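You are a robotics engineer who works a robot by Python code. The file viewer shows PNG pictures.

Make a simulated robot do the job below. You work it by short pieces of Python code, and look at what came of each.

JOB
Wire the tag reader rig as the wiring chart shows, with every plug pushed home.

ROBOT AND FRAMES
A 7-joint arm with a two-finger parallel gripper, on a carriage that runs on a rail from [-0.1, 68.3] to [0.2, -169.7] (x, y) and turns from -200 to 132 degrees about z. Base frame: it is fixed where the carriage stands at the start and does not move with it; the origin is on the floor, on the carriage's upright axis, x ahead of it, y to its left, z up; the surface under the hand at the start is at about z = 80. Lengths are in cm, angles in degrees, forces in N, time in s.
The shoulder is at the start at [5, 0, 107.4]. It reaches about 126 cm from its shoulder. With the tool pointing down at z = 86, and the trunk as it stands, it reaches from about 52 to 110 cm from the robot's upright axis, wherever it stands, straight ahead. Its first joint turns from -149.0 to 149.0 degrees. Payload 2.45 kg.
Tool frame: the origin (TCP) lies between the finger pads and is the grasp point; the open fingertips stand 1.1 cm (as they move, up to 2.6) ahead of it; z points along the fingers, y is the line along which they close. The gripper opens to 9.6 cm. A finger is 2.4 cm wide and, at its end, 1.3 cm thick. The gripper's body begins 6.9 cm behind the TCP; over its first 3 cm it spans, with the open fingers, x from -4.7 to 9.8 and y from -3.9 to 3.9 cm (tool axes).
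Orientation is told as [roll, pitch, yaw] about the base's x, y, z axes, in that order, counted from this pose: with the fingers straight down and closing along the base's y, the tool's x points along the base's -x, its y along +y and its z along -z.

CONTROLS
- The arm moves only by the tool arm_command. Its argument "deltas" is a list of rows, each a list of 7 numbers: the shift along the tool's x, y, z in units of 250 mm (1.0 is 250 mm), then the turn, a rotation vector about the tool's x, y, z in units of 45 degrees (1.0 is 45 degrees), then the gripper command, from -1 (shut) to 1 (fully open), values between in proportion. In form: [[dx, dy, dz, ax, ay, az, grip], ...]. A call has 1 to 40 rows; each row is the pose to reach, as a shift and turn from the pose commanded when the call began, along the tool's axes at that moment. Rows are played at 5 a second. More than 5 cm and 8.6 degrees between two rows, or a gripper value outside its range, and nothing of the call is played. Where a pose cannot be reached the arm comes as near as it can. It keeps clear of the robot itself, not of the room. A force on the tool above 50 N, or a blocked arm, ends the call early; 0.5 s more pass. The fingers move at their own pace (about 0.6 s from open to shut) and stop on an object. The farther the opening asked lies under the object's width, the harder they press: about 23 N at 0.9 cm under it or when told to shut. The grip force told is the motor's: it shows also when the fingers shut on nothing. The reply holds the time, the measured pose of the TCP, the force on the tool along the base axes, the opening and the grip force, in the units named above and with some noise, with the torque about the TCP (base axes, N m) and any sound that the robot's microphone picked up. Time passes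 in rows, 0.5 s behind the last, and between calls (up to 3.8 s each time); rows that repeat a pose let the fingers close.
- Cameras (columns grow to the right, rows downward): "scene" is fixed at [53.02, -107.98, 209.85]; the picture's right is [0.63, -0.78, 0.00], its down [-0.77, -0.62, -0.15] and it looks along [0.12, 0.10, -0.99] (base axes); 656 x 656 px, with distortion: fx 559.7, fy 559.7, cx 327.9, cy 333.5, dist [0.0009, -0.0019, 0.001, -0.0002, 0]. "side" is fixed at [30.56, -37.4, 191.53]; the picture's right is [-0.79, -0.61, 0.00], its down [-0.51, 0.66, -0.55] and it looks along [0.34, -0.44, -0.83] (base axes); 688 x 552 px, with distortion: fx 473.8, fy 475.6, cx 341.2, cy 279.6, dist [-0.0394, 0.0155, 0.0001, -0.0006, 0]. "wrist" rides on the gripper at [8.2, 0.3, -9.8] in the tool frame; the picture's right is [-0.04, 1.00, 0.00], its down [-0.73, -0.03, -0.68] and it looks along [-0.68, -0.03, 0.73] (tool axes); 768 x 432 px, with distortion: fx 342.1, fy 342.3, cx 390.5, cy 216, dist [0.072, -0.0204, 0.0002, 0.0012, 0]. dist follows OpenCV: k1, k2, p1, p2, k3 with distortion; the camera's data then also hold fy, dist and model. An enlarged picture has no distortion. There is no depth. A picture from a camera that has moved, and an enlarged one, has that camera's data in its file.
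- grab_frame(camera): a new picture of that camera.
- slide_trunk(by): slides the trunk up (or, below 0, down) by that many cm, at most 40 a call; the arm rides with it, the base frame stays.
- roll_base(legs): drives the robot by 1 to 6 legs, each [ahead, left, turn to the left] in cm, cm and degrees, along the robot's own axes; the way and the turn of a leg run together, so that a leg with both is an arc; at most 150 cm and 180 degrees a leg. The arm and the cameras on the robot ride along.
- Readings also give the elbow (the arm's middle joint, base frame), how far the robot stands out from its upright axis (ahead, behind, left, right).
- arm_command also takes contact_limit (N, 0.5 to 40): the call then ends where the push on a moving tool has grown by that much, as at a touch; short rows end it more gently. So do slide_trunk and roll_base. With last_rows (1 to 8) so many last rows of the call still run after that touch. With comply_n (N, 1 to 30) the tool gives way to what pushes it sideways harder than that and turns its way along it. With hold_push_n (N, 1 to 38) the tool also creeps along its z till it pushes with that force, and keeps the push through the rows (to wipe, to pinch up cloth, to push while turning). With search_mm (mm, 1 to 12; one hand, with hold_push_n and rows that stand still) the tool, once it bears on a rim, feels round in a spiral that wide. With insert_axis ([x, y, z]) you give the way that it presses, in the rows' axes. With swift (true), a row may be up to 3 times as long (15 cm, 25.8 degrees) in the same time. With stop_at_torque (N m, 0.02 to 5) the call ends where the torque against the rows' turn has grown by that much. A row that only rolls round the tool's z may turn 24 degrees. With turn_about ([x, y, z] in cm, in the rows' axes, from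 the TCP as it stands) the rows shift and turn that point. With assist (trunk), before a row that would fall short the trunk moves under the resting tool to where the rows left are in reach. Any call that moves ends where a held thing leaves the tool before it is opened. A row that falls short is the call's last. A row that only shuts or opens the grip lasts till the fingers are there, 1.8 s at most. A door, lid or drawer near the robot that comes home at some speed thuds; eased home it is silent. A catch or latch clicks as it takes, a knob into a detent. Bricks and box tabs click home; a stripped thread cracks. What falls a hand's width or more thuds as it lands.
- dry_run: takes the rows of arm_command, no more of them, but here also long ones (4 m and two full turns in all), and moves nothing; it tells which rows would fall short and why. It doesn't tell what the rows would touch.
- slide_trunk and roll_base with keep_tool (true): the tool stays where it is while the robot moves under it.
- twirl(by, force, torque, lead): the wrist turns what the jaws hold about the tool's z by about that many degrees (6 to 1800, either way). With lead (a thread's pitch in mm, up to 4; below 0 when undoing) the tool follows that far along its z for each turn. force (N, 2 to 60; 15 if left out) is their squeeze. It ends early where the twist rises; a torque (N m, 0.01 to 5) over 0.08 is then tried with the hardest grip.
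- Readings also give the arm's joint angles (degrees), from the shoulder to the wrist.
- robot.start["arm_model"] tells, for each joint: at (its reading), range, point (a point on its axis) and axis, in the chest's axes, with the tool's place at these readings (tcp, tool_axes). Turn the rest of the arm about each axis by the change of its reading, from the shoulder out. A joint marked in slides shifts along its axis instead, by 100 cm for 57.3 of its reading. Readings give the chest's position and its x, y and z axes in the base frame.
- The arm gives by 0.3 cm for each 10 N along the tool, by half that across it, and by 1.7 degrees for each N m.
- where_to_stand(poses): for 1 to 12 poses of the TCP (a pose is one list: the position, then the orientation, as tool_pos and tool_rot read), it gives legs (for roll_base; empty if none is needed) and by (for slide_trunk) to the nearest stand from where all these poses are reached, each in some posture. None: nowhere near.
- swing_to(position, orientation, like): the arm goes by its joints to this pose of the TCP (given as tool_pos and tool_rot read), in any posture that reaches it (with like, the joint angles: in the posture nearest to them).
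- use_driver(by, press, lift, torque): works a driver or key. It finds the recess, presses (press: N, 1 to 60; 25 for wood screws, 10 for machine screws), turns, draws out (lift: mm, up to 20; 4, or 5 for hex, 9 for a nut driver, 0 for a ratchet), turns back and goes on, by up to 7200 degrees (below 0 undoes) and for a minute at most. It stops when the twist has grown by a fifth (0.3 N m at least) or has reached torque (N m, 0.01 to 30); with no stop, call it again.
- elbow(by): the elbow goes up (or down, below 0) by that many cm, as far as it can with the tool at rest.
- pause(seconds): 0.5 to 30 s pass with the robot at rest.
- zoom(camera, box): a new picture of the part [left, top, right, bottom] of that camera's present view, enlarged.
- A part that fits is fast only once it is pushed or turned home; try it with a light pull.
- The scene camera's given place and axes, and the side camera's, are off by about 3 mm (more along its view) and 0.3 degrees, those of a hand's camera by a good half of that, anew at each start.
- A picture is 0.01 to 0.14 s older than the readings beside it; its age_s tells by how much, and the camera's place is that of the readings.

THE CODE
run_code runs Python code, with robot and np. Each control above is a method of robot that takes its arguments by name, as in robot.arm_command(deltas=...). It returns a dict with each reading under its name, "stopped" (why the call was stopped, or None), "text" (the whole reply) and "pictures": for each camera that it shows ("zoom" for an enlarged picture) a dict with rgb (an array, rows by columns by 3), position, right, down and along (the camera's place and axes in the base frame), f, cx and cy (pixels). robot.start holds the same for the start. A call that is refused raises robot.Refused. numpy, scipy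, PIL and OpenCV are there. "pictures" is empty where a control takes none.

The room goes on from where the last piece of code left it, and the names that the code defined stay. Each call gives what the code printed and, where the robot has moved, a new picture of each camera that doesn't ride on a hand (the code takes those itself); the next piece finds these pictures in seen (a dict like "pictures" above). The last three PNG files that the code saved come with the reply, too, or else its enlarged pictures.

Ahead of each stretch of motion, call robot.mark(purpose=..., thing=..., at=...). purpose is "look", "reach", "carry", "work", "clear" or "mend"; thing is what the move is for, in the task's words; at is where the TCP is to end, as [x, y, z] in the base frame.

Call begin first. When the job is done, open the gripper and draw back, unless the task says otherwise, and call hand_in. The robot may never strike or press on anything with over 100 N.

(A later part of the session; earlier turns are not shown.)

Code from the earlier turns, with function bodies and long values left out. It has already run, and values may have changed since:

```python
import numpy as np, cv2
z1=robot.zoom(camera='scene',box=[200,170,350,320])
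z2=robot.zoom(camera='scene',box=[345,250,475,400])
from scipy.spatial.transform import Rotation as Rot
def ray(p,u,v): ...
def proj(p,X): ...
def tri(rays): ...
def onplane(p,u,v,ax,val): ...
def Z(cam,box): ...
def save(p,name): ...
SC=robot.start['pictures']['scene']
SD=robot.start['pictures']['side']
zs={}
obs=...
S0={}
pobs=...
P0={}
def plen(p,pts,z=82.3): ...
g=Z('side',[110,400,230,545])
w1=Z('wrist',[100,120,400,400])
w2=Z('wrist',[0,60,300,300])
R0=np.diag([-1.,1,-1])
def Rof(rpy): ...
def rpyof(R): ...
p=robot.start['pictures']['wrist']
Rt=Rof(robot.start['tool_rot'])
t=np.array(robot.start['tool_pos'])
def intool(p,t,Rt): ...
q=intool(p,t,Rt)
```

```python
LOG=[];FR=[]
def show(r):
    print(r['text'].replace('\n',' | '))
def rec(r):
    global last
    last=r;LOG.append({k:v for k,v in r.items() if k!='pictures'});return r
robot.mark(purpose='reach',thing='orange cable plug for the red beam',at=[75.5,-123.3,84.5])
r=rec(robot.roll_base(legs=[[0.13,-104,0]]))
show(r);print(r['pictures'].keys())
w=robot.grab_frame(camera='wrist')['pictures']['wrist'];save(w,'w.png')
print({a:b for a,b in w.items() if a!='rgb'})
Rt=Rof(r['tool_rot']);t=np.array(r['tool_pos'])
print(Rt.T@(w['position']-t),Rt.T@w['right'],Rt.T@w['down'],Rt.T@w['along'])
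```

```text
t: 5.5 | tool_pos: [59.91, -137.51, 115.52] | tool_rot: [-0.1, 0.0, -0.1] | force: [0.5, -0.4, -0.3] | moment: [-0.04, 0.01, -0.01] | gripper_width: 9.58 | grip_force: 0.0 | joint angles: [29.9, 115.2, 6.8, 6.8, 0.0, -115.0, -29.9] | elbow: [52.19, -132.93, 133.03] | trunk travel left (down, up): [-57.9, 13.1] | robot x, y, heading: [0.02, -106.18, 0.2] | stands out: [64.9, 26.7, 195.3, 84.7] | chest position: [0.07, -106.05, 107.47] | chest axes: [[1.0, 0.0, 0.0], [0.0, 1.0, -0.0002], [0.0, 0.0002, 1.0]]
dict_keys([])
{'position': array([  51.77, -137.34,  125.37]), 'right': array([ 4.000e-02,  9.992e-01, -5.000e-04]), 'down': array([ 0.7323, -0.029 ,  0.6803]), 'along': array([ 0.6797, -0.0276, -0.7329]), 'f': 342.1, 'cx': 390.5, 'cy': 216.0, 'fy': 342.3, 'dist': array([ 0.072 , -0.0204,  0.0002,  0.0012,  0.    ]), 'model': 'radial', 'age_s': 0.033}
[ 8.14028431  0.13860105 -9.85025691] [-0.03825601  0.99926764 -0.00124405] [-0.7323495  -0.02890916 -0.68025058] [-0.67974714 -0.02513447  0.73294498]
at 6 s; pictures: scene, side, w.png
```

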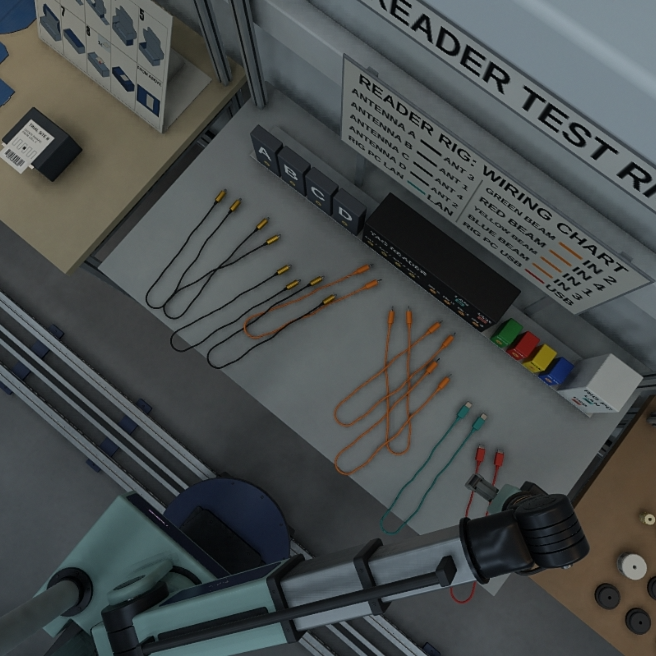

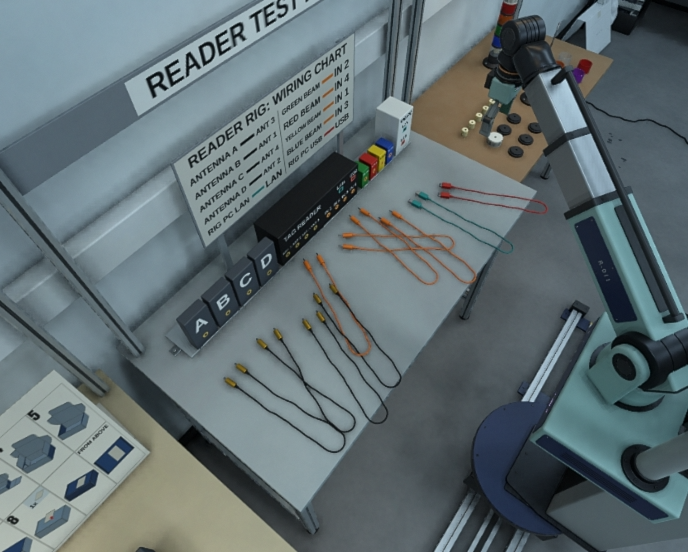

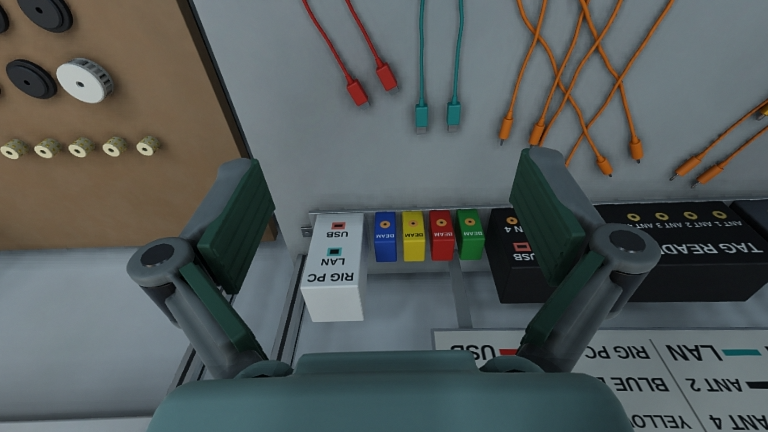

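```python
from scipy import ndimage as ndi
SIZE={'scene':(656,656),'side':(688,552),'wrist':(768,432)}
def Zat(cam,p,X,zoomf=6):
    u,v=proj(p,X);W,H=SIZE[cam];w_,h_=W/zoomf,H/zoomf
    l=min(max(u-w_/2,0),W-w_);t=min(max(v-h_/2,0),H-h_)
    return Z(cam,[round(l),round(t),round(l+w_),round(t+h_)])
def ringmask(rgb,name):
    a=rgb.astype(float);a=ndi.gaussian_filter(a,(0.7,0.7,0));r,g,b=a[...,0],a[...,1],a[...,2]
    if name in('LAN','PLAN'): return (g+b)/2-r
    if name in('USB','PUSB'): return r-(g+b)/2
    if name=='R': return g
    if name=='Y': return r/(g+8)*100+b*1.0
    if name=='G': return r
    return r-b
def ringfind(z,X,name,rad=1.15,dbg=None):
    # rectify on the panel plane, then take the blob's centre
    n=121;s=np.linspace(-1.5,1.5,n) if name not in('LAN','PLAN','USB','PUSB') else np.linspace(-1.6,1.6,n)
    yy,zz=np.meshgrid(s,s)
    pts=np.stack([np.full(n*n,X[0]),X[1]-yy.ravel(),X[2]-zz.ravel()],1)
    uv=proj(z,pts).astype(np.float32)
    im=cv2.remap(z['rgb'],uv[:,0].reshape(n,n),uv[:,1].reshape(n,n),cv2.INTER_LINEAR,borderMode=cv2.BORDER_REPLICATE)
    m=ringmask(im,name)
    best=None
    rect=name in('LAN','PLAN','USB','PUSB')
    px=s[1]-s[0]
    if rect:
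        hw,hh=(1.05,0.85) if 'LAN' in name else (1.05,0.68)
        D=np.maximum(np.abs(yy)-hw,np.abs(zz)-hh)
        Kp=((D<0)&(D>-0.25)).astype(float);Kn=((D>0)&(D<0.2)).astype(float)
    else:
        D=np.hypot(yy,zz)-0.75
        Kp=((D<0)&(D>-0.3)).astype(float);Kn=((D>0)&(D<0.2)).astype(float)
    K=Kp/Kp.sum()-Kn/Kn.sum()
    c=cv2.filter2D(m,-1,K,borderType=cv2.BORDER_REPLICATE)
    c2=np.where(np.hypot(yy,zz)<0.85,c,-1e9)
    i,j=np.unravel_index(np.argmax(c2),c.shape)
    cm=ndi.label(c2>0.85*c[i,j])[0];cm=cm==cm[i,j];wt=(c-0.85*c[i,j])*cm
    ii,jj=ndi.center_of_mass(wt)
    Xc=np.array([X[0],X[1]-(s[0]+jj*px),X[2]-(s[0]+ii*px)])
    if dbg is not None:
        im=np.clip(im*1.6,0,255).astype(np.uint8).copy();cv2.drawMarker(im,(int(round(jj)),int(round(ii))),(255,255,255),0,9,1);cv2.putText(im,name,(1,10),0,0.35,(255,255,255));dbg.append(im)
    return Xc,float(c[i,j])
def sheet(ims,nc=10):
    while len(ims)%nc: ims.append(np.zeros_like(ims[0]))
    return np.vstack([np.hstack(ims[i:i+nc]) for i in range(0,len(ims),nc)])
NAMES=list(obs)[:20]
dbg=[];OBS=[]
for cam,p in(('scene',SC),('side',SD)):
    for k in NAMES:
        z=Zat(cam,p,S0[k]);Xc,sc=ringfind(z,S0[k],k,dbg=dbg)
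        OBS.append((cam,k,z['position'],Xc,None))
w_roll=w
for k in ['ANT1','ANT2','ANT3','ANT4','IN4','USB','G','R','Y','Bl','PLAN','PUSB']:
    z=Zat('wrist',w,S0[k]);Xc,sc=ringfind(z,S0[k],k,dbg=dbg);OBS.append(('wrist',k,z['position'],Xc,w));print(k,Xc.round(2),(Xc-S0[k]).round(2))
save(sheet(dbg),'rings.png')
```

```text
ANT1 [ 90.58 -89.94  85.43] [0.   0.44 0.14]
ANT2 [ 90.55 -94.03  85.63] [0.   0.39 0.26]
ANT3 [ 90.56 -97.6   85.4 ] [ 0.    0.82 -0.02]
ANT4 [  90.54 -101.62   85.4 ] [ 0.    0.83 -0.03]
IN4 [  90.47 -119.7    85.51] [ 0.    0.81 -0.1 ]
USB [  90.52 -119.74   90.94] [ 0.    0.82 -0.06]
G [  90.44 -126.27   85.56] [ 0.    0.8  -0.07]
R [  90.44 -130.79   85.57] [ 0.    0.77 -0.11]
Y [  90.41 -135.32   85.62] [ 0.    0.75 -0.09]
Bl [  90.39 -139.87   85.66] [ 0.    0.74 -0.06]
PLAN [  90.38 -147.38   91.25] [ 0.    0.75 -0.03]
PUSB [  90.43 -147.42   85.63] [ 0.    0.78 -0.05]
at 6 s; pictures: rings.png
```

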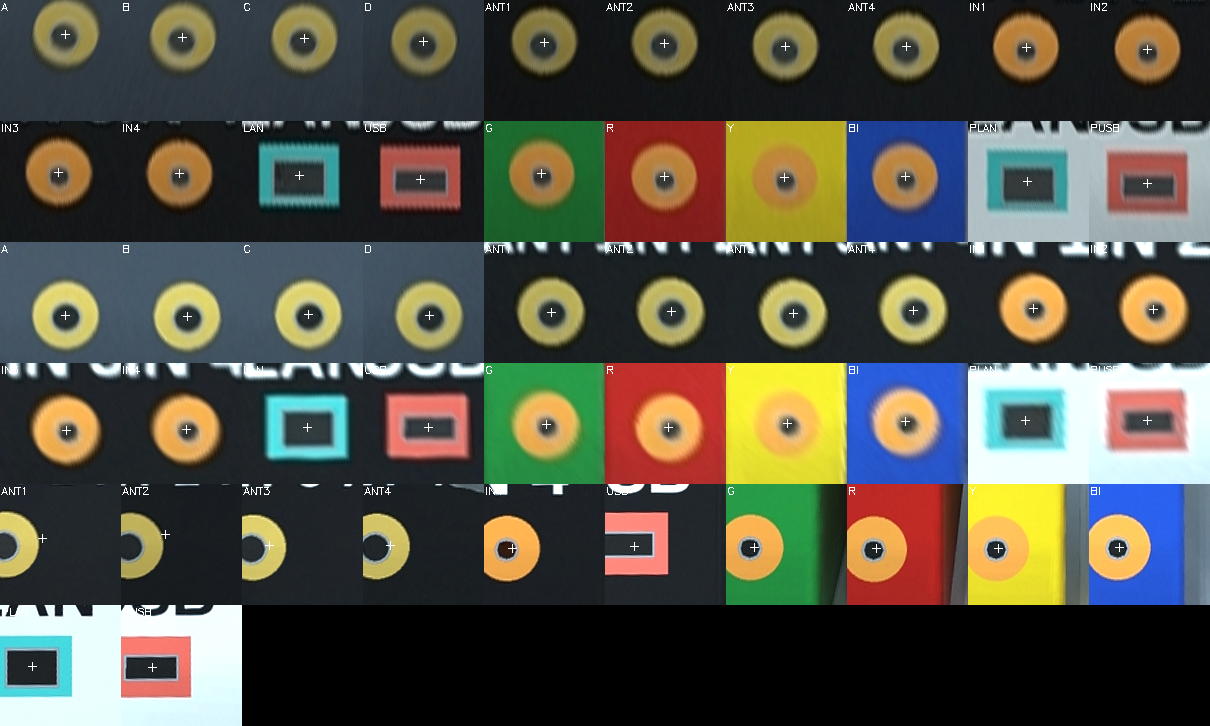

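```python
from scipy.optimize import least_squares
RECT=('LAN','PLAN','USB','PUSB')
def ringfind(z,X,name,dbg=None,lim=1.3):
    n=161;s=np.linspace(-2,2,n);yy,zz=np.meshgrid(s,s);px=s[1]-s[0]
    X=np.array(X,float)
    for it in range(2):
        pts=np.stack([np.full(n*n,X[0]),X[1]-yy.ravel(),X[2]-zz.ravel()],1)
        uv=proj(z,pts).astype(np.float32)
        im=cv2.remap(z['rgb'],uv[:,0].reshape(n,n),uv[:,1].reshape(n,n),cv2.INTER_LINEAR,borderMode=cv2.BORDER_REPLICATE)
        m=ringmask(im,name)
        if name in RECT:
            hw,hh=(1.06,0.86) if 'LAN' in name else (1.07,0.81)
            D=np.maximum(np.abs(yy)-hw,np.abs(zz)-hh)
        else: D=np.hypot(yy,zz)-0.82
        Kp=((D<0)&(D>-0.2)).astype(float);Kn=((D>0)&(D<0.2)).astype(float)
        K=(Kp/Kp.sum()-Kn/Kn.sum())[20:-20,20:-20]
        c=cv2.filter2D(m,-1,K,borderType=cv2.BORDER_REPLICATE)
        c2=np.where(np.hypot(yy,zz)<(lim if it==0 else 0.3),c,-1e9)
        i,j=np.unravel_index(np.argmax(c2),c.shape)
        cm=ndi.label(c2>0.8*c[i,j])[0];cm=cm==cm[i,j];wt=(c-0.8*c[i,j])*cm
        ii,jj=ndi.center_of_mass(wt)
        X=np.array([X[0],X[1]-(s[0]+jj*px),X[2]-(s[0]+ii*px)])
    if dbg is not None:
        im=np.clip(im*1.4,0,255).astype(np.uint8).copy();cv2.drawMarker(im,(int(round(jj)),int(round(ii))),(255,255,255),0,9,1);im=im[20:-20,20:-20].copy();cv2.putText(im,name,(1,10),0,0.35,(255,255,255));dbg.append(im)
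    return X,float(c[i,j])
def camR(p):
    M=np.stack([p['right'],p['down'],p['along']],1);U,_,V=np.linalg.svd(M);return U@V
def addobs(cam,k,p,X,fid=None):
    c=camR(p).T@(np.array(X)-p['position'])
    OBS.append(dict(cam=cam,k=k,pos=np.array(p['position']),R=camR(p),xy=c[:2]/c[2],fid=fid))
OBS=[];dbg=[]
for cam,p in(('scene',SC),('side',SD)):
    for k in NAMES:
        z=Zat(cam,p,S0[k]);Xc,sc=ringfind(z,S0[k],k,dbg=dbg);addobs(cam,k,z,Xc)
for k in ['ANT1','ANT2','ANT3','ANT4','IN4','USB','G','R','Y','Bl','PLAN','PUSB']:
    z=Zat('wrist',w,S0[k]+[0,0.9,0]);Xc,sc=ringfind(z,S0[k]+[0,0.9,0],k,dbg=dbg);addobs('wrist',k,z,Xc,fid=1)
# start picture of the hand camera
ws=robot.start['pictures']['wrist']
for k in ['C','D','ANT1']:
    Xc,sc=ringfind(w2,S0[k]+[0,0.5,0],k,dbg=dbg);addobs('wrist',k,w2,Xc,fid=0);print(k,(Xc-S0[k]).round(2))
save(sheet(dbg),'rings.png')
UP=('LAN','USB','PLAN')
def sockets(v):
    x0,sl,z0,zu,zp=v[:5]
    return {k:np.array([x0+sl*(v[5+i]+105),v[5+i],z0+(zu if k in('LAN','USB') else zp if k=='PLAN' else 0)]) for i,k in enumerate(NAMES)}
def BA(verbose=True):
    global S,CE
    fids=sorted({o['fid'] for o in OBS if o['fid'] is not None});fi={f:i for i,f in enumerate(fids)}
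    v0=np.r_[90.5,0,85.4,5.4,5.6,[S0[k][1] for k in NAMES],np.zeros(18),np.zeros(6*len(fids))]
    ci={'scene':25,'side':31,'wrist':37}
    def res(v):
        Sx=sockets(v);out=[]
        for o in OBS:
            e=v[ci[o['cam']]:ci[o['cam']]+6].copy()
            if o['fid'] is not None: e+=v[43+6*fi[o['fid']]:49+6*fi[o['fid']]]
            c=o['R'].T@(Sx[o['k']]-o['pos'])-e[:3];c=c-np.cross(np.radians(e[3:]),c)
            out+=list((c[:2]/c[2]-o['xy'])*c[2]/(0.025 if o['cam']!='wrist' else 0.02))
        for cam,i in ci.items():
            f=0.55 if cam=='wrist' else 1
            out+=list(v[i:i+6]/(f*np.array([.25,.25,.45,.25,.25,.25])))
        out+=list((v[43:].reshape(-1,6)/FN).ravel())
        return np.array(out)
    sol=least_squares(res,v0,loss='soft_l1',f_scale=2.0);v=sol.x;S=sockets(v)
    CE={c:v[i:i+6] for c,i in ci.items()}
    if verbose:
        cov=np.linalg.inv(sol.jac.T@sol.jac);sd=np.sqrt(np.diag(cov))
        print('rack',v[:5].round(3),'sd',sd[:6].round(3),'rms',np.sqrt(np.mean(sol.fun[:2*len(OBS)]**2)).round(2))
        print({k:round(S[k][1],2) for k in NAMES})
        for c in CE: print(c,CE[c].round(2),sd[ci[c]:ci[c]+6].round(2))
        print('frames',v[43:].reshape(-1,6).round(2)[-6:])
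    return sol
FN=np.array([.05,.05,.05,.05,.05,.05])
sol=BA()
def fix(p,cam):
    e=CE[cam];R=camR(p);q=dict(p);q['position']=p['position']+R@e[:3]
    R2=R@Rot.from_rotvec(np.radians(e[3:])).as_matrix()
    q['right'],q['down'],q['along']=R2.T;return q
for k,(a,b) in pobs.items():
    cm=lambda c:'side' if c.startswith('sd') else 'scene'
    T,e=tri([ray(fix(zs[c],cm(c)),u,v) for c,u,v in a]);B,e2=tri([ray(fix(zs[c],cm(c)),u,v) for c,u,v in b])
    P0[k]=(T,B);d=T-B
    print(k,T.round(2),B.round(2),'len %.2f yaw %.1f'%(np.linalg.norm(d),np.degrees(np.arctan2(d[1],d[0]))),round(e[0],2),round(e2[0],2))
for k in ['Atop','Rtop','PCtop','plate']:
    print(k,tri([ray(fix(zs[c],cm(c)),u,v) for c,u,v in obs[k]]))
```

```text
C [ 0.   -0.22  0.19]
D [ 0.   -0.21  0.14]
ANT1 [ 0.   -0.23  0.21]
rack [ 9.0009e+01 -2.0000e-03  8.6004e+01  5.5040e+00  5.5170e+00] sd [0.185 0.001 0.196 0.022 0.026 0.16 ] rms 0.16
{'A': np.float64(-58.75), 'B': np.float64(-66.54), 'C': np.float64(-74.35), 'D': np.float64(-82.15), 'ANT1': np.float64(-89.76), 'ANT2': np.float64(-93.76), 'ANT3': np.float64(-97.76), 'ANT4': np.float64(-101.76), 'IN1': np.float64(-107.76), 'IN2': np.float64(-111.75), 'IN3': np.float64(-115.77), 'IN4': np.float64(-119.77), 'LAN': np.float64(-113.77), 'USB': np.float64(-119.77), 'G': np.float64(-126.28), 'R': np.float64(-130.78), 'Y': np.float64(-135.29), 'Bl': np.float64(-139.78), 'PLAN': np.float64(-147.29), 'PUSB': np.float64(-147.29)}
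scene [-0.07 -0.02 -0.   -0.03 -0.29 -0.29] [0.2  0.2  0.21 0.09 0.1  0.07]
side [-0.05  0.    0.08 -0.11 -0.05  0.1 ] [0.2  0.19 0.23 0.09 0.09 0.08]
wrist [-0.03 -0.   -0.02 -0.01  0.04  0.07] [0.13 0.13 0.2  0.13 0.06 0.06]
frames [[-0.    0.    0.   -0.    0.    0.01]
 [-0.   -0.   -0.   -0.    0.   -0.  ]]
k1a [ 79.75 -54.01  82.79] [ 75.18 -54.4   82.54] len 4.60 yaw 4.8 0.02 0.03
k1b [ 80.28 -58.35  82.7 ] [ 75.61 -58.51  82.59] len 4.67 yaw 2.0 0.03 0.02
k2a [ 80.78 -66.57  82.63] [ 76.18 -66.17  82.5 ] len 4.62 yaw -4.9 0.02 0.0
k2b [ 79.18 -71.59  82.66] [ 74.89 -69.95  82.6 ] len 4.60 yaw -20.9 0.0 0.03
k3a [ 75.11 -78.27  82.77] [ 70.82 -76.66  82.6 ] len 4.59 yaw -20.6 0.03 0.02
k3b [ 73.71 -82.21  82.81] [ 69.43 -80.58  82.56] len 4.59 yaw -20.9 0.01 0.07
k4a [ 77.87 -85.98  82.8 ] [ 73.61 -84.25  82.48] len 4.61 yaw -22.1 0.03 0.08
k4b [ 76.33 -90.93  82.81] [ 72.02 -89.49  82.69] len 4.54 yaw -18.5 0.02 0.05
o1a [ 87.34 -93.07  82.77] [ 82.87 -90.81  82.31] len 5.03 yaw -26.9 0.02 0.1
o1b [ 85.73 -96.86  82.78] [ 81.19 -94.61  82.51] len 5.07 yaw -26.3 0.02 0.07
o2a [  82.4  -102.61   82.58] [  77.94 -105.19   82.8 ] len 5.16 yaw 30.1 0.01 0.02
o2b [  84.74 -105.49   82.57] [  80.8  -108.76   82.79] len 5.12 yaw 39.7 0.02 0.04
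o3a [  87.03 -113.75   82.76] [  82.07 -112.75   82.46] len 5.07 yaw -11.4 0.0 0.08
o3b [  86.58 -117.72   82.72] [  81.38 -117.45   82.56] len 5.21 yaw -2.9 0.03 0.12
o4a [  79.47 -118.52   82.68] [  74.39 -118.26   82.72] len 5.09 yaw -2.9 0.04 0.07
o4b [  78.41 -122.77   82.53] [  73.3  -122.52   82.53] len 5.12 yaw -2.9 0.0 0.08
la [  75.81 -129.84   82.92] [  70.8  -129.98   82.68] len 5.02 yaw 1.6 0.02 0.03
lb [  75.94 -134.06   82.85] [  70.88 -134.24   82.57] len 5.06 yaw 2.1 0.03 0.06
ua [  70.13 -137.53   82.7 ] [  65.9  -139.53   82.71] len 4.68 yaw 25.4 0.03 0.04
ub [  71.91 -141.28   82.75] [  67.71 -143.39   82.62] len 4.70 yaw 26.6 0.06 0.04
Atop (array([ 90.12994859, -55.31155898,  95.49594414]), [0.017961287692246083, 0.01796128769228264])
Rtop (array([ 90.18474842, -87.48547484,  95.02943127]), [0.005198278408122007, 0.005198278408128439])
PCtop (array([  90.28636298, -143.40051859,   97.64229087]), [0.05598907645736774, 0.05598907645736514])
plate (array([  90.17181163, -152.75665701,   82.61989851]), [0.03442249474676572, 0.034422494746773745])
at 6 s; pictures: rings.png
```

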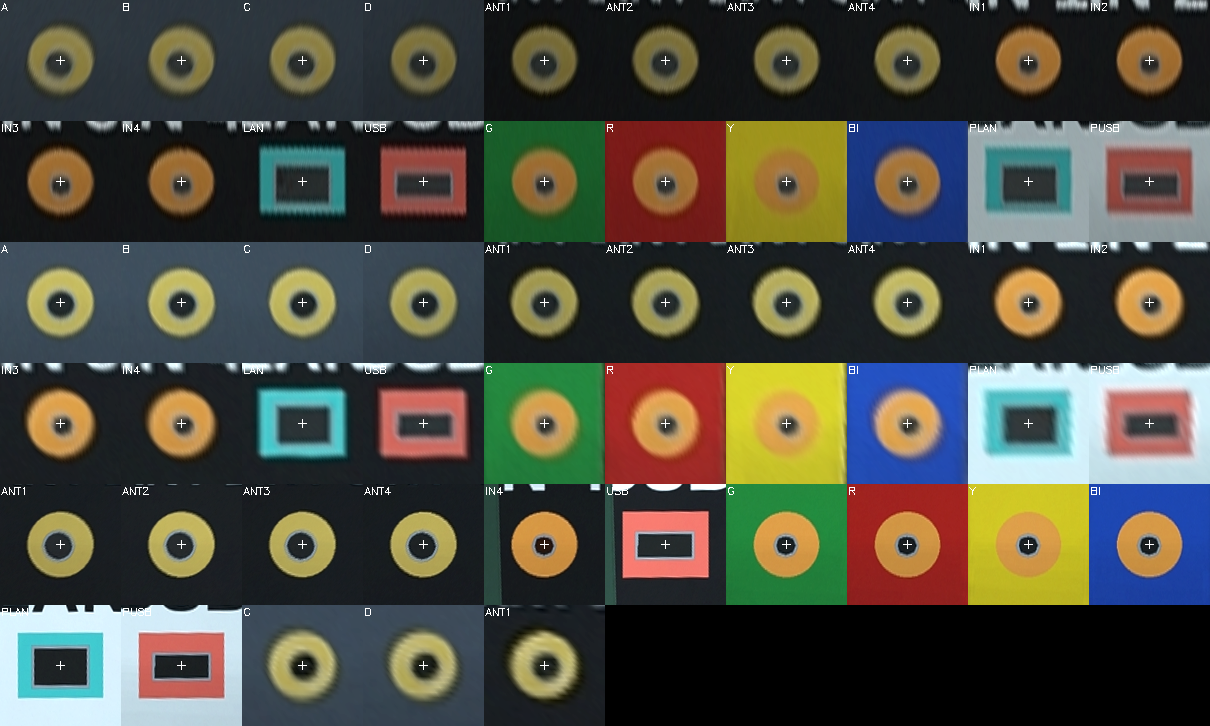

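```python
def rectify(p,O,ex,ey,xr,yr,ppc=60):
    xs=np.arange(xr[0],xr[1],1/ppc);ys=np.arange(yr[1],yr[0],-1/ppc)
    xx,yy=np.meshgrid(xs,ys);pts=O+xx.reshape(-1,1)*ex+yy.reshape(-1,1)*ey
    uv=proj(p,pts).astype(np.float32)
    return cv2.remap(p['rgb'],uv[:,0].reshape(xx.shape),uv[:,1].reshape(xx.shape),cv2.INTER_CUBIC)
def ticks(im,xr,yr,ppc):
    im=im.copy()
    for x in np.arange(np.ceil(xr[0]*2)/2,xr[1],0.5):
        u=int(round((x-xr[0])*ppc));cv2.line(im,(u,0),(u,12 if x%1==0 else 6),(255,255,255),1)
        if x%1==0: cv2.putText(im,'%d'%x,(u-4,24),0,0.35,(255,255,255))
    for y in np.arange(np.ceil(yr[0]*2)/2,yr[1],0.5):
        v=int(round((yr[1]-y)*ppc));cv2.line(im,(0,v),(12 if y%1==0 else 6,v),(255,255,255),1)
    return im
ims=[]
for k in ['o4b','k3a','la','ua']:
    T,B=P0[k];d=T-B;d[2]=0;d/=np.linalg.norm(d);ey=np.cross([0,0,1],d)
    row=[]
    for cam,p in(('scene',SC),('side',SD)):
        z=fix(Zat(cam,fix(p,cam),(T+B)/2),cam)
        O=T.copy();O[2]=82.65
        im=rectify(z,O,d,ey,(-6,1),(-1.5,1.5),80)
        row.append(ticks(np.clip(im*(1.8 if cam=='scene' else 1.2),0,255).astype(np.uint8),(-6,1),(-1.5,1.5),80))
    ims.append(np.hstack(row))
save(np.vstack(ims),'plugs.png')
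z=Z('scene',[345,320,455,430]);save(np.clip(z['rgb']*1.7,0,255).astype(np.uint8),'x1.png')
z=Z('wrist',[480,0,700,190]);save(z,'x2.png')
```

```text
at 6 s; pictures: plugs.png, x1.png, x2.png
```

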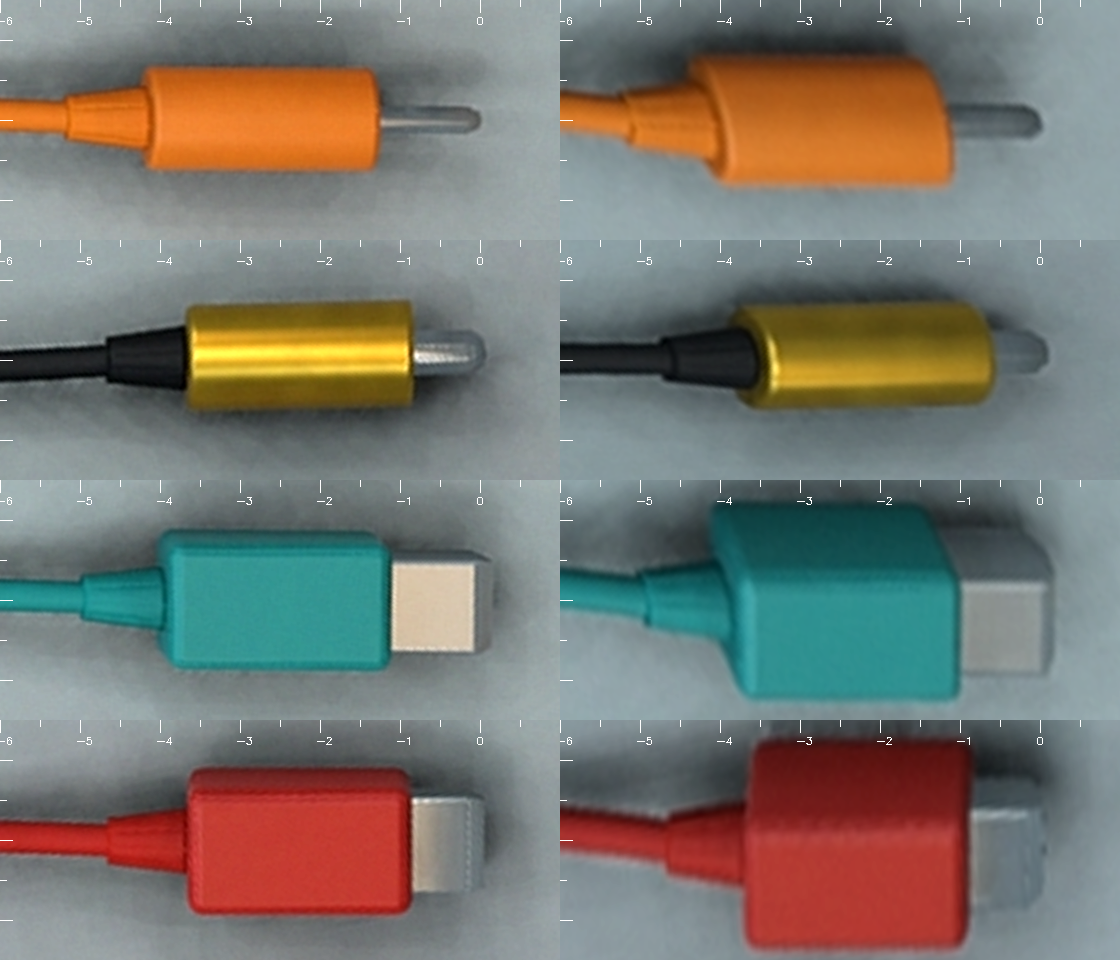

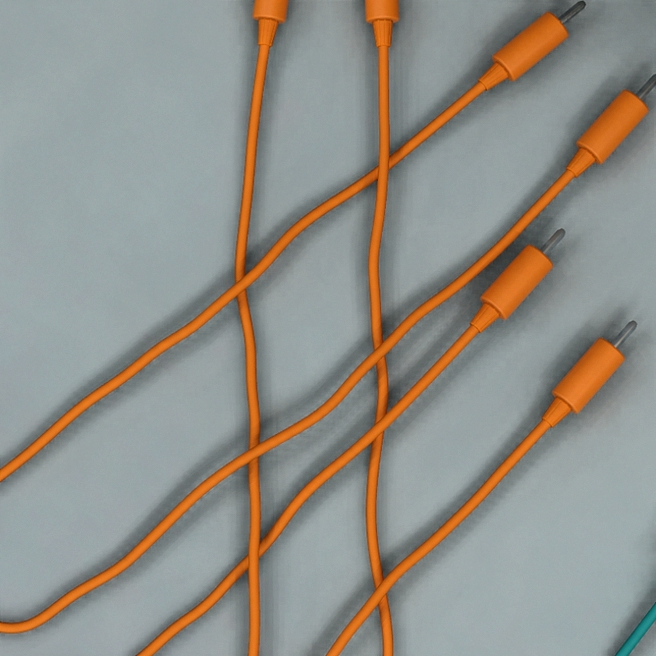

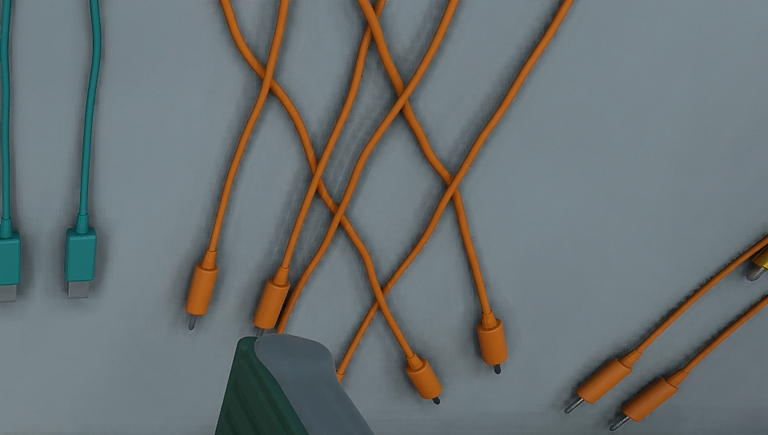

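```python
from scipy.spatial.transform import Slerp
MS=[]
def addmount(r,p):
    Rt=Rof(r['tool_rot']);MS.append((Rt.T@(p['position']-np.array(r['tool_pos'])),Rt.T@camR(p)))
addmount(robot.start,ws);addmount(r,w)
MP=np.array([8.2,0.27,-9.83]);MR=Rot.from_matrix([m[1] for m in MS]).mean().as_matrix()
def toolpose(p):
    R=camR(p)@MR.T;return p['position']-R@MP,R
def look():
    global W,TP,TR
    W=robot.grab_frame(camera='wrist')['pictures']['wrist'];TP,TR=toolpose(W);return W
def gcmd(wd): return float(np.clip(wd/9.6*2-1,-1,1))
def rows_of(poses,t0=None,R_0=None):
    t0=TP if t0 is None else t0;R_0=TR if R_0 is None else R_0
    return [[*map(float,R_0.T@(t-t0)/25),*map(float,np.degrees(Rot.from_matrix(R_0.T@R).as_rotvec())/45),float(g)] for t,R,g in poses]
def bez(C,n=300):
    from math import comb
    C=np.array(C,float);m=len(C)-1;s=np.linspace(0,1,n)[:,None]
    return sum(comb(m,i)*s**i*(1-s)**(m-i)*C[i] for i in range(m+1))
def curve(C,Ra,Rb,g,v=14,rs=(0,1),nmin=3):
    Q=bez(C);L=np.r_[0,np.cumsum(np.linalg.norm(np.diff(Q,axis=0),axis=1))]
    ang=np.degrees(Rot.from_matrix(Ra.T@Rb).magnitude())
    n=max(nmin,int(np.ceil(L[-1]/v*5+1.5)),int(np.ceil(ang/(rs[1]-rs[0])/4.5)))
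    sl=Slerp([0,1],Rot.from_matrix([Ra,Rb]))
    while True:
        u=np.arange(1,n+1)/n;s=0.75*(3*u*u-2*u**3)+0.25*u
        T=np.stack([np.interp(s*L[-1],L,Q[:,i]) for i in range(3)],1)
        f=np.clip((s-rs[0])/(rs[1]-rs[0]),0,1)
        if np.diff(np.r_[0,f]).max()*ang<8 and np.diff(np.r_[0,s]).max()*L[-1]<4.7: break
        n+=1
    return [(T[i],sl(f[i]).as_matrix(),g(s[i]) if callable(g) else g) for i in range(n)]
def brief(r):
    print({k:r[k] for k in r if k in('t','stopped','tool_pos','tool_rot','force','moment','gripper_width','grip_force') or k not in('text','pictures','joint angles','elbow','trunk travel left (down, up)','robot x, y, heading','stands out','chest position','chest axes')})
def run(poses,**kw):
    r=rec(robot.arm_command(deltas=rows_of(poses),**kw));brief(r);look();addmount(r,W)
    print('  at',TP.round(2),rpyof(TR).round(2),'aim',np.round(poses[-1][0],2),rpyof(poses[-1][1]).round(2));return r
def Rg(yaw,tilt=18): return Rof([0,-tilt,yaw])
PIN={'o':1.3,'k':0.9,'l':1.3,'u':0.9}
def gpoint(k):
    T,B=P0[k];d=T-B;d[2]=0;d/=np.linalg.norm(d);G=T-d*(PIN[k[0]]+1.5);G[2]=82.64
    return G,np.degrees(np.arctan2(d[1],d[0]))
ZG=2.37
look();print(TP,rpyof(TR))
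G,yaw=gpoint('o4b');R1=Rg(yaw);print(G,yaw,R1[:,2])
t1=G-R1[:,2]*(ZG+3.0)
ps=curve([TP,TP+(t1-TP)*0.4,t1-R1[:,2]*8,t1],TR,R1,gcmd(2.6),v=16,rs=(0,0.8))
print(len(ps),robot.dry_run(deltas=rows_of(ps))['text'])
r=run(ps);print(r['pictures'].keys(),r['joint angles'])
save(W,'w.png')
```

```text
[  59.96227786 -137.64113127  115.53446731] [-0.07270761  0.04112556 -0.13048185]
[  75.61674876 -122.63279666   82.64      ] -2.8566768285882036 [ 0.30863299 -0.01540072 -0.95105652]
13 every row is in reach
{'stopped': None, 't': 8.7, 'tool_pos': [74.0, -122.56, 87.56], 'tool_rot': [0.0, -17.9, -2.5], 'force': [0.2, -0.5, 0.6], 'moment': [0.01, -0.03, 0.0], 'gripper_width': 2.62, 'grip_force': 0.0, "joints allow a turn about the tool's z of": [180.0, -160.0]}
  at [  73.95 -122.45   87.58] [ -0.09 -17.76  -2.67] aim [  73.96 -122.55   87.75] [  0.   -18.    -2.86]
dict_keys([]) [14.5, 90.7, 5.2, 5.2, 3.7, -73.2, -12.5]
at 9 s; pictures: scene, side, w.png
```

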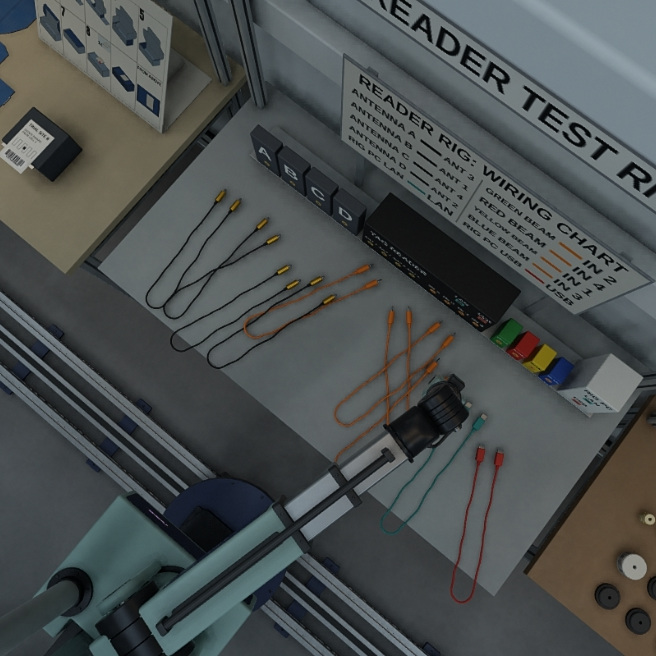

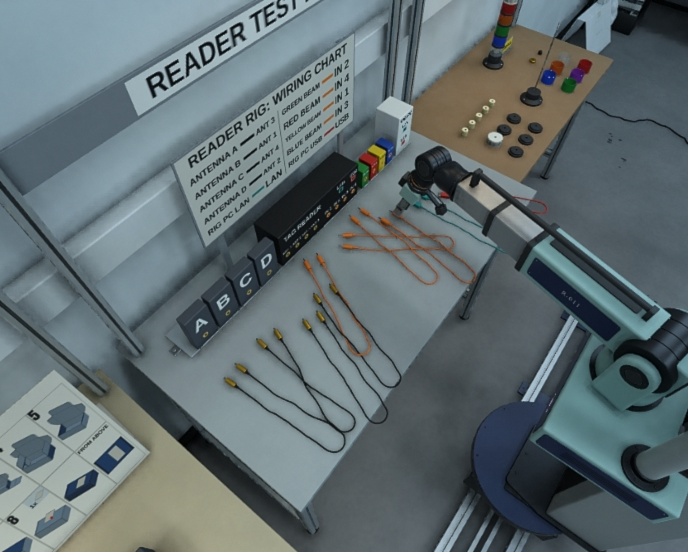

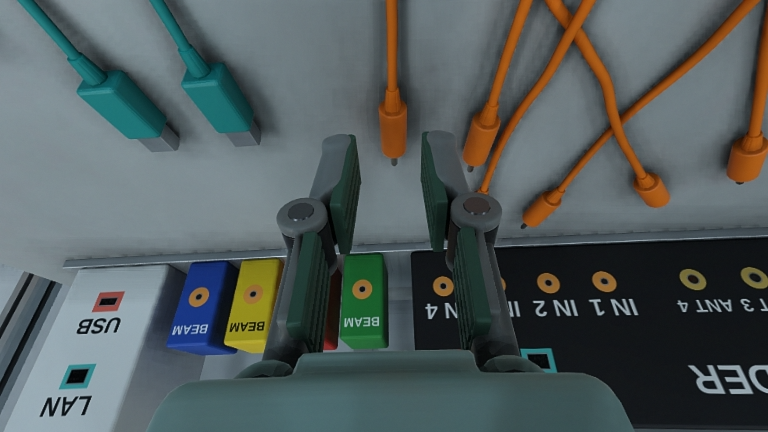

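```python
FID=2;dbg=[]
def addview(names,dbg=None,lim=0.6):
    global FID
    Wf=fix(W,'wrist')
    for k in names:
        u,v=proj(Wf,S[k]);dist=np.dot(S[k]-Wf['position'],Wf['along'])
        zf=float(np.clip(432/(342/dist*4.2),1.5,6))
        z=Zat('wrist',Wf,S[k],zf);Xc,sc=ringfind(z,S[k],k,dbg=dbg,lim=lim);addobs('wrist',k,z,Xc,fid=FID)
        print(k,(Xc-S[k]).round(2),round(sc),end='; ')
    FID+=1;print()
addview(['PLAN','PUSB','Bl','Y','G','IN2','IN1','ANT4'],dbg)
save(sheet(dbg,8),'rings.png')
FN=np.array([.015,.015,.015,.02,.02,.02])
sol=BA()
zf=Z('wrist',[290,70,500,200]);save(zf,'f.png')
print(np.array([m[0] for m in MS]).round(2))
```

```text
PLAN [ 0.    0.18 -0.01] 55; PUSB [ 0.    0.17 -0.01] 86; Bl [ 0.    0.17 -0.03] 182; Y [ 0.    0.18 -0.04] 48; G [ 0.    0.17 -0.06] 115; IN2 [ 0.    0.16 -0.09] 119; IN1 [ 0.    0.17 -0.1 ] 131; ANT4 [ 0.    0.16 -0.11] 84; 
rack [ 9.0224e+01 -2.0000e-03  8.5949e+01  5.5010e+00  5.5190e+00] sd [0.117 0.001 0.107 0.02  0.017 0.152] rms 0.25
{'A': np.float64(-58.58), 'B': np.float64(-66.38), 'C': np.float64(-74.21), 'D': np.float64(-82.01), 'ANT1': np.float64(-89.61), 'ANT2': np.float64(-93.63), 'ANT3': np.float64(-97.63), 'ANT4': np.float64(-101.64), 'IN1': np.float64(-107.65), 'IN2': np.float64(-111.65), 'IN3': np.float64(-115.66), 'IN4': np.float64(-119.67), 'LAN': np.float64(-113.67), 'USB': np.float64(-119.68), 'G': np.float64(-126.19), 'R': np.float64(-130.7), 'Y': np.float64(-135.2), 'Bl': np.float64(-139.7), 'PLAN': np.float64(-147.22), 'PUSB': np.float64(-147.22)}
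scene [-0.07 -0.1  -0.03  0.03 -0.28 -0.33] [0.19 0.19 0.14 0.09 0.09 0.04]
side [-0.14  0.06 -0.   -0.1  -0.11  0.09] [0.2  0.19 0.21 0.08 0.09 0.06]
wrist [-0.08  0.09  0.17 -0.04  0.14  0.07] [0.13 0.1  0.14 0.08 0.04 0.02]
frames [[ 0.   -0.    0.    0.    0.    0.01]
 [ 0.02  0.    0.   -0.    0.02 -0.02]
 [-0.02  0.   -0.   -0.   -0.02  0.01]]
[[ 8.29  0.34 -9.9 ]
 [ 8.14  0.14 -9.85]
 [ 8.22  0.43 -9.88]]
at 9 s; pictures: rings.png, f.png
```

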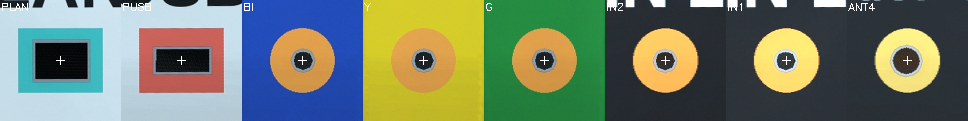

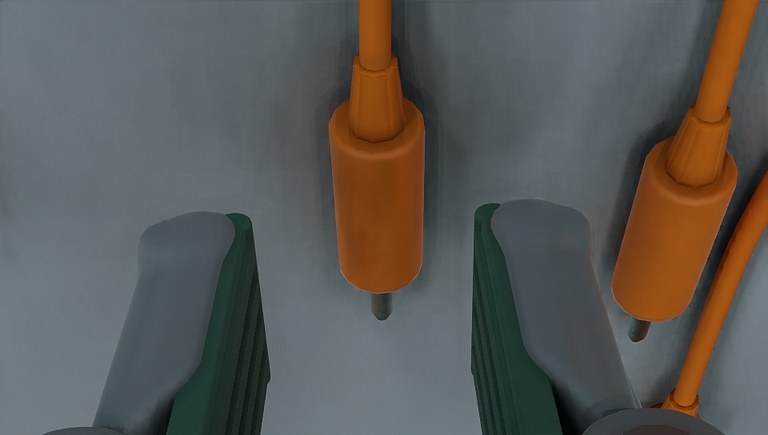

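```python
from scipy.spatial import ConvexHull
DIM={'o':dict(r=0.64,h=1.4),'k':dict(r=0.64,h=1.4),'l':dict(w=0.78,t=0.63,h=1.4),'u':dict(w=0.8,t=0.63,h=1.4)}
def bodypts(kind,D=None):
    D=D or DIM[kind];h=D['h']
    if kind in 'ok':
        a=np.linspace(0,2*np.pi,48,endpoint=False);r=D['r'];f=0.1 if kind=='o' else 0.06
        return np.vstack([np.stack([np.full(48,s),rr*np.cos(a),rr*np.sin(a)],1) for s,rr in((-h,r-f),(-h+f*.3,r-f*.3),(-h+f,r),(h-f,r),(h-f*.3,r-f*.3),(h,r-f))])
    f=0.16;o=[]
    u=np.random.RandomState(0).randn(150,3);u=np.abs(u/np.linalg.norm(u,axis=1)[:,None]);u=np.vstack([u,np.eye(3)])
    for sx in(-1,1):
        for sy in(-1,1):
            for sz in(-1,1): o.append((np.array([h-f,D['w']-f,D['t']-f])+f*u)*[sx,sy,sz])
    return np.vstack(o)
def colmap(rgb,kind):
    a=ndi.gaussian_filter(rgb.astype(float),(0.6,0.6,0));r,g,b=a[...,0],a[...,1],a[...,2]
    return {'o':r-b,'k':(r+g)/2-b,'l':(g+b)/2-r,'u':r-(g+b)/2}[kind]
def Rplug(x): return Rot.from_euler('xyz',[x[5] if len(x)>5 else 0,-x[4],x[3]],degrees=True).as_matrix()   # x: centre, yaw, nose-up pitch, roll
def hull_samples(p,kind,x,D=None,step=4):
    Q=bodypts(kind,D);uv=proj(p,x[:3]+Q@Rplug(x).T);hv=ConvexHull(uv).vertices;out=[]
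    c=uv.mean(0);acc=0
    for i,j in zip(hv,np.roll(hv,-1)):
        e=uv[j]-uv[i];L=np.linalg.norm(e)
        if L<1e-6: continue
        nrm=np.array([e[1],-e[0]])/L
        if nrm@(uv[i]-c)<0:nrm=-nrm
        while acc<L:
            t=acc/L;out.append((Q[i]*(1-t)+Q[j]*t,uv[i]+e*t,nrm));acc+=step
        acc-=L
    return out
def fitplug(views,kind,x0,sig,skip=None,dbg=None,search=(0.35,0.2,0.1,0.06),D=None):
    x=np.array(x0,float);x0=x.copy();sig=np.array(sig,float)
    maps=[colmap(p['rgb'],kind) for p in views]
    for sr in search:
        E=[]
        for p,m in zip(views,maps):
            ppc=p['f']/np.dot(x[:3]-p['position'],p['along'])
            hs=hull_samples(p,kind,x,D,step=ppc*0.08)
            Rp=Rplug(x);bt=proj(p,[x[:3]+Rp[:,0]*s for s in(-1.4,-2.4,-4)])
            ts=np.arange(-sr*ppc-3,sr*ppc+3.01,0.5);Ev=[]
            for q,uv,nrm in hs:
                # leave out where the boot crosses the outline
                e=bt[2]-bt[0];t=np.clip((uv-bt[0])@e/(e@e),0,1)
                if np.linalg.norm(uv-bt[0]-t*e)<0.47*ppc: continue
                if skip is not None and skip(q,uv,p): continue
                if not(3<uv[0]<m.shape[1]-3 and 3<uv[1]<m.shape[0]-3): continue
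                pr=ndi.map_coordinates(m,[uv[1]+ts*nrm[1],uv[0]+ts*nrm[0]],order=1,mode='nearest')
                gr=-(pr[4:]-pr[:-4]);i=int(np.argmax(gr))
                if gr[i]<6 or i in(0,len(gr)-1): continue
                off=0.5*(gr[i-1]-gr[i+1])/(gr[i-1]-2*gr[i]+gr[i+1]-1e-9)
                Ev.append((q,uv+nrm*(ts[i+2]+0.5*off),nrm))
            E.append((p,ppc,np.array([e[0] for e in Ev]),np.array([e[1] for e in Ev]),np.array([e[2] for e in Ev])))
        def res(x):
            o=[]
            for p,ppc,q,uv,nrm in E:
                if len(q)<2: continue
                o.append(((proj(p,x[:3]+q@Rplug(x).T)-uv)*nrm).sum(1)/ppc/max(0.02,1.2/ppc))
            return np.r_[np.concatenate(o),3*(x-x0)/sig]
        def loss(z):
            n=len(sig);rho=np.stack([np.log1p(z),1/(1+z),-1/(1+z)**2]);rho[0,-n:]=z[-n:];rho[1,-n:]=1;rho[2,-n:]=0;return rho
        so=least_squares(res,x,loss=loss,f_scale=max(1,sr/0.06));x=so.x
    if dbg is not None:
        for p,ppc,q,uv,nrm in E:
            im=np.clip(p['rgb']*1.3,0,255).astype(np.uint8).copy()
            for _,u,_ in hull_samples(p,kind,x,D,step=5): cv2.circle(im,tuple(int(round(a)) for a in u),0,(255,255,255),-1)
            for u in uv: cv2.circle(im,tuple(int(round(a)) for a in u),1,(0,255,0),-1)
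            tip=proj(p,x[:3]+Rplug(x)[:,0]*(1.4+PIN[kind]));cv2.drawMarker(im,tuple(int(round(a)) for a in tip),(0,255,255),0,11,1)
            dbg.append(im)
    return x,float(np.median(np.abs(so.fun[:-len(sig)]))),len(so.fun)-len(sig)
def x_from_P0(k):
    cm=lambda c:'side' if c.startswith('sd') else 'scene'
    T,B=[tri([ray(fix(zs[c],cm(c)),u,v) for c,u,v in a])[0] for a in pobs[k]]
    d=T-B;d[2]=0;d/=np.linalg.norm(d);C=T-d*(PIN[k[0]]+1.4);C[2]=82.64
    return np.r_[C,np.degrees(np.arctan2(d[1],d[0])),0]
dbg=[]
zfx=fix(zf,'wrist')
for k in['o4b','o4a']:
    x=x_from_P0(k);print(x.round(2))
    print(fitplug([zfx],'o',x,[1,1,0.5,10,3],dbg=dbg))
    print(fitplug([fix(zs['z1'],'scene'),fix(zs['sd6'],'side')],'o',x,[1,1,0.5,10,3]))
    print(fitplug([zfx,fix(zs['z1'],'scene'),fix(zs['sd6'],'side')],'o',x,[1,1,0.5,10,3],dbg=dbg))
save(np.vstack([dbg[1],dbg[4]]),'f.png')
q=intool(zfx,TP,TR)
for uv in[(251,219),(476,209),(232,213),(497,203),(145,230),(585,212)]: print(uv,onplane(q,*uv,0,1.2).round(2))
for uv in[(270,378),(471,370)]: print(uv,onplane(q,*uv,0,-1.2).round(2))
```

```text
[  75.93 -122.55   82.64   -2.82    0.  ]
(array([  75.76554814, -122.47825099,   82.68049842,   -3.10491498,
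          0.90376519]), 0.1058553153395558, 81)
(array([ 7.58592554e+01, -1.22509274e+02,  8.26401640e+01, -3.14889251e+00,
        1.53886029e-02]), 0.22798397050007793, 177)
(array([  75.8311723 , -122.48454883,   82.64604362,   -3.12059984,
          0.22745031]), 0.25346917670274455, 256)
[  76.99 -118.29   82.64   -2.87    0.  ]
(array([  76.85933519, -118.22027052,   82.7328552 ,   -4.3772211 ,
         -1.16779451]), 0.11536527265113622, 79)
(array([  76.96652557, -118.21797273,   82.69316397,   -3.4240035 ,
         -0.60958803]), 0.16654058615108627, 176)
(array([  76.93212151, -118.2089863 ,   82.68758806,   -4.15405366,
         -1.43691524]), 0.25066285866239923, 256)
(251, 219) [ 1.2  -1.4   2.22]
(476, 209) [1.2  1.21 2.27]
(232, 213) [ 1.2  -1.63  2.37]
(497, 203) [1.2  1.46 2.39]
(145, 230) [ 1.2  -2.61  2.05]
(585, 212) [1.2  2.45 2.11]
(270, 378) [-1.2  -1.41  2.33]
(471, 370) [-1.2   1.21  2.36]
at 9 s; pictures: f.png
```

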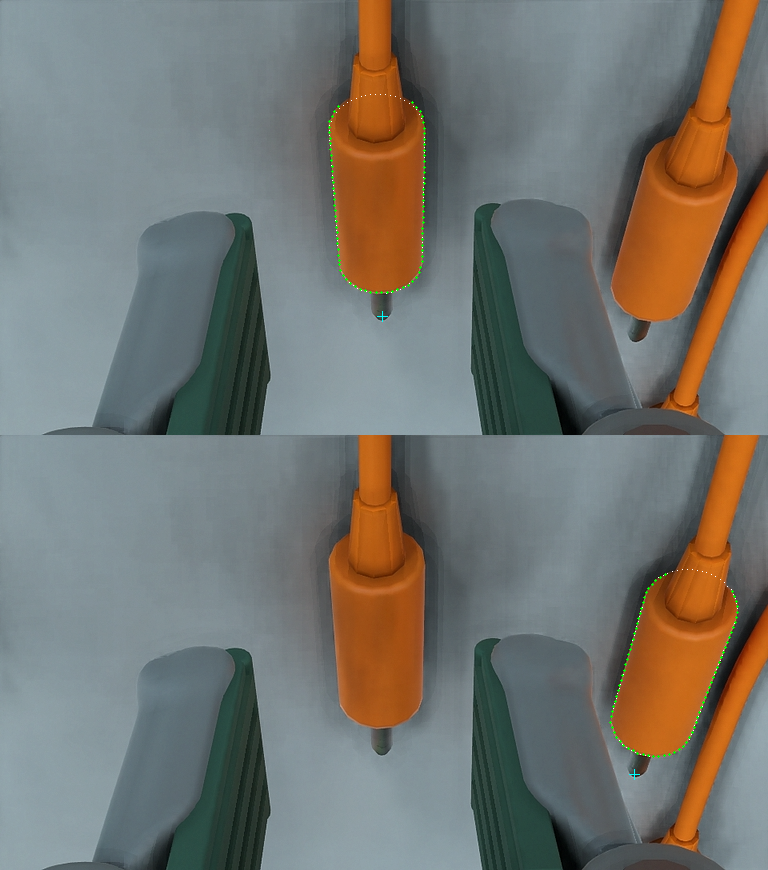

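```python
MP=np.array([8.21,0.30,-9.84]);look()
import inspect
_BA_prior=dict(right=(-0.01,0.03))
def BA(verbose=True):
    global S,CE
    fids=sorted({o['fid'] for o in OBS if o['fid'] is not None});fi={f:i for i,f in enumerate(fids)}
    v0=np.r_[90.2,0,85.95,5.5,5.5,[S[k][1] for k in NAMES],CE['scene'],CE['side'],CE['wrist'],np.zeros(6*len(fids))]
    ci={'scene':25,'side':31,'wrist':37}
    K=np.array([NAMES.index(o['k']) for o in OBS]);C=np.array([ci[o['cam']] for o in OBS]);F=np.array([fi.get(o['fid'],-1) for o in OBS])
    Rr=np.array([o['R'] for o in OBS]);Pp=np.array([o['pos'] for o in OBS]);XY=np.array([o['xy'] for o in OBS]);sg=np.where(C==37,0.015,0.025)
    def res(v):
        Sx=sockets(v);X=np.array([Sx[k] for k in NAMES])[K]
        e=v[C[:,None]+np.arange(6)]+np.vstack([v[43:].reshape(-1,6),np.zeros(6)])[F]
        c=np.einsum('nij,ni->nj',Rr,X-Pp)-e[:,:3];c=c-np.cross(np.radians(e[:,3:]),c)
        out=[((c[:,:2]/c[:,2:]-XY)*c[:,2:]/sg[:,None]).ravel()]
        for cam,i in ci.items(): out.append(v[i:i+6]/((0.55 if cam=='wrist' else 1)*np.array([.25,.25,.45,.25,.25,.25])))
        out.append((v[43:].reshape(-1,6)/FN).ravel());out.append([(v[37]+0.01)/0.03,(v[3]-v[4])/0.005])
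        return np.concatenate(out)
    sol=least_squares(res,v0,loss='soft_l1',f_scale=2.0);v=sol.x;S=sockets(v)
    CE={c:v[i:i+6] for c,i in ci.items()}
    if verbose:
        sd=np.sqrt(np.diag(np.linalg.inv(sol.jac.T@sol.jac)))
        print('rack',np.round(v[:5],4).tolist(),'sd',sd[:6].round(3),'rms',np.sqrt(np.mean(sol.fun[:2*len(OBS)]**2)).round(2),'R',S['R'].round(2))
        print('wrist',CE['wrist'].round(2),sd[37:43].round(2),'last frames',v[43:].reshape(-1,6).round(2)[-2:].tolist())
    return sol
np.set_printoptions(suppress=True,linewidth=160)
sol=BA()
x,e,n=fitplug([fix(zf,'wrist'),fix(zs['z1'],'scene'),fix(zs['sd6'],'side')],'o',x_from_P0('o4b'),[1,1,0.5,10,3]);print(x,e,n)
def grasp_pose(x,tilt=18,back=0.1,zt=None):
    R=Rg(x[3],tilt);G=x[:3]-Rplug(x)[:,0]*back
    t=G-R[:,2]*ZG
    if zt is not None: t=G-R[:,2]*((zt-G[2])/-R[2,2])
    return t,R
g26=gcmd(2.6)
ta,R1=grasp_pose(x,zt=85.05);tb,_=grasp_pose(x,zt=84.5)
ps=curve([TP,(TP+ta)/2,ta],TR,R1,g26,v=3,nmin=4)+[(ta+(tb-ta)*s,R1,g26) for s in np.linspace(0,1,7)[1:]]
r=run(ps,contact_limit=2.5);print(r['text'])
save(W,'w.png')
```

```text
rack [90.2182, -0.002, 85.9571, 5.5131, 5.5141] sd [0.112 0.001 0.104 0.012 0.011 0.079] rms 0.27 R [  90.27 -130.64   85.96]
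wrist [-0.01  0.09  0.16 -0.04  0.13  0.07] [0.03 0.1  0.13 0.08 0.04 0.02] last frames [[0.02, 0.0, 0.0, -0.0, 0.02, -0.02], [-0.03, 0.0, -0.0, -0.0, -0.02, 0.02]]
[  75.82191339 -122.42237642   82.6634106    -3.12440627    0.11770884] 0.26132799529691075 256
{'stopped': "stopped in row 13: the force on the tool changed by as much as was asked; the commanded pose now lies on the row's line, as far along as the tool got", 't': 11.9, 'tool_pos': [75.05, -122.38, 84.9], 'tool_rot': [0.3, -18.3, -3.1], 'force': [0.3, 0.0, 0.6], 'moment': [0.0, 0.02, 0.04], 'gripper_width': 2.62, 'grip_force': 0.1, "joints allow a turn about the tool's z of": [180.0, -160.0], 'stopped in row 13': "the force on the tool changed by as much as was asked; the commanded pose now lies on the row's line, as far along as the tool got"}
  at [  75.21 -122.43   84.92] [  0.24 -18.05  -3.23] aim [  75.13 -122.38   84.5 ] [  0.   -18.    -3.12]
t: 11.9
tool_pos: [75.05, -122.38, 84.9]
tool_rot: [0.3, -18.3, -3.1]
force: [0.3, 0.0, 0.6]
moment: [0.0, 0.02, 0.04]
gripper_width: 2.62
grip_force: 0.1
joint angles: [14.3, 88.3, 5.5, 5.5, 3.9, -70.4, -11.9]
elbow: [58.68, -119.63, 105.86]
joints allow a turn about the tool's z of: [180.0, -160.0]
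trunk travel left (down, up): [-57.9, 13.1]
robot x, y, heading: [0.02, -106.21, 0.2]
stands out: [77.2, 26.7, 195.4, 84.7]
chest position: [0.07, -106.1, 107.47]
chest axes: [[1.0, 0.0, 0.0], [0.0, 1.0, 0.0], [0.0, 0.0, 1.0]]
stopped in row 13: the force on the tool changed by as much as was asked; the commanded pose now lies on the row's line, as far along as the tool got
at 12 s; pictures: scene, side, w.png
```

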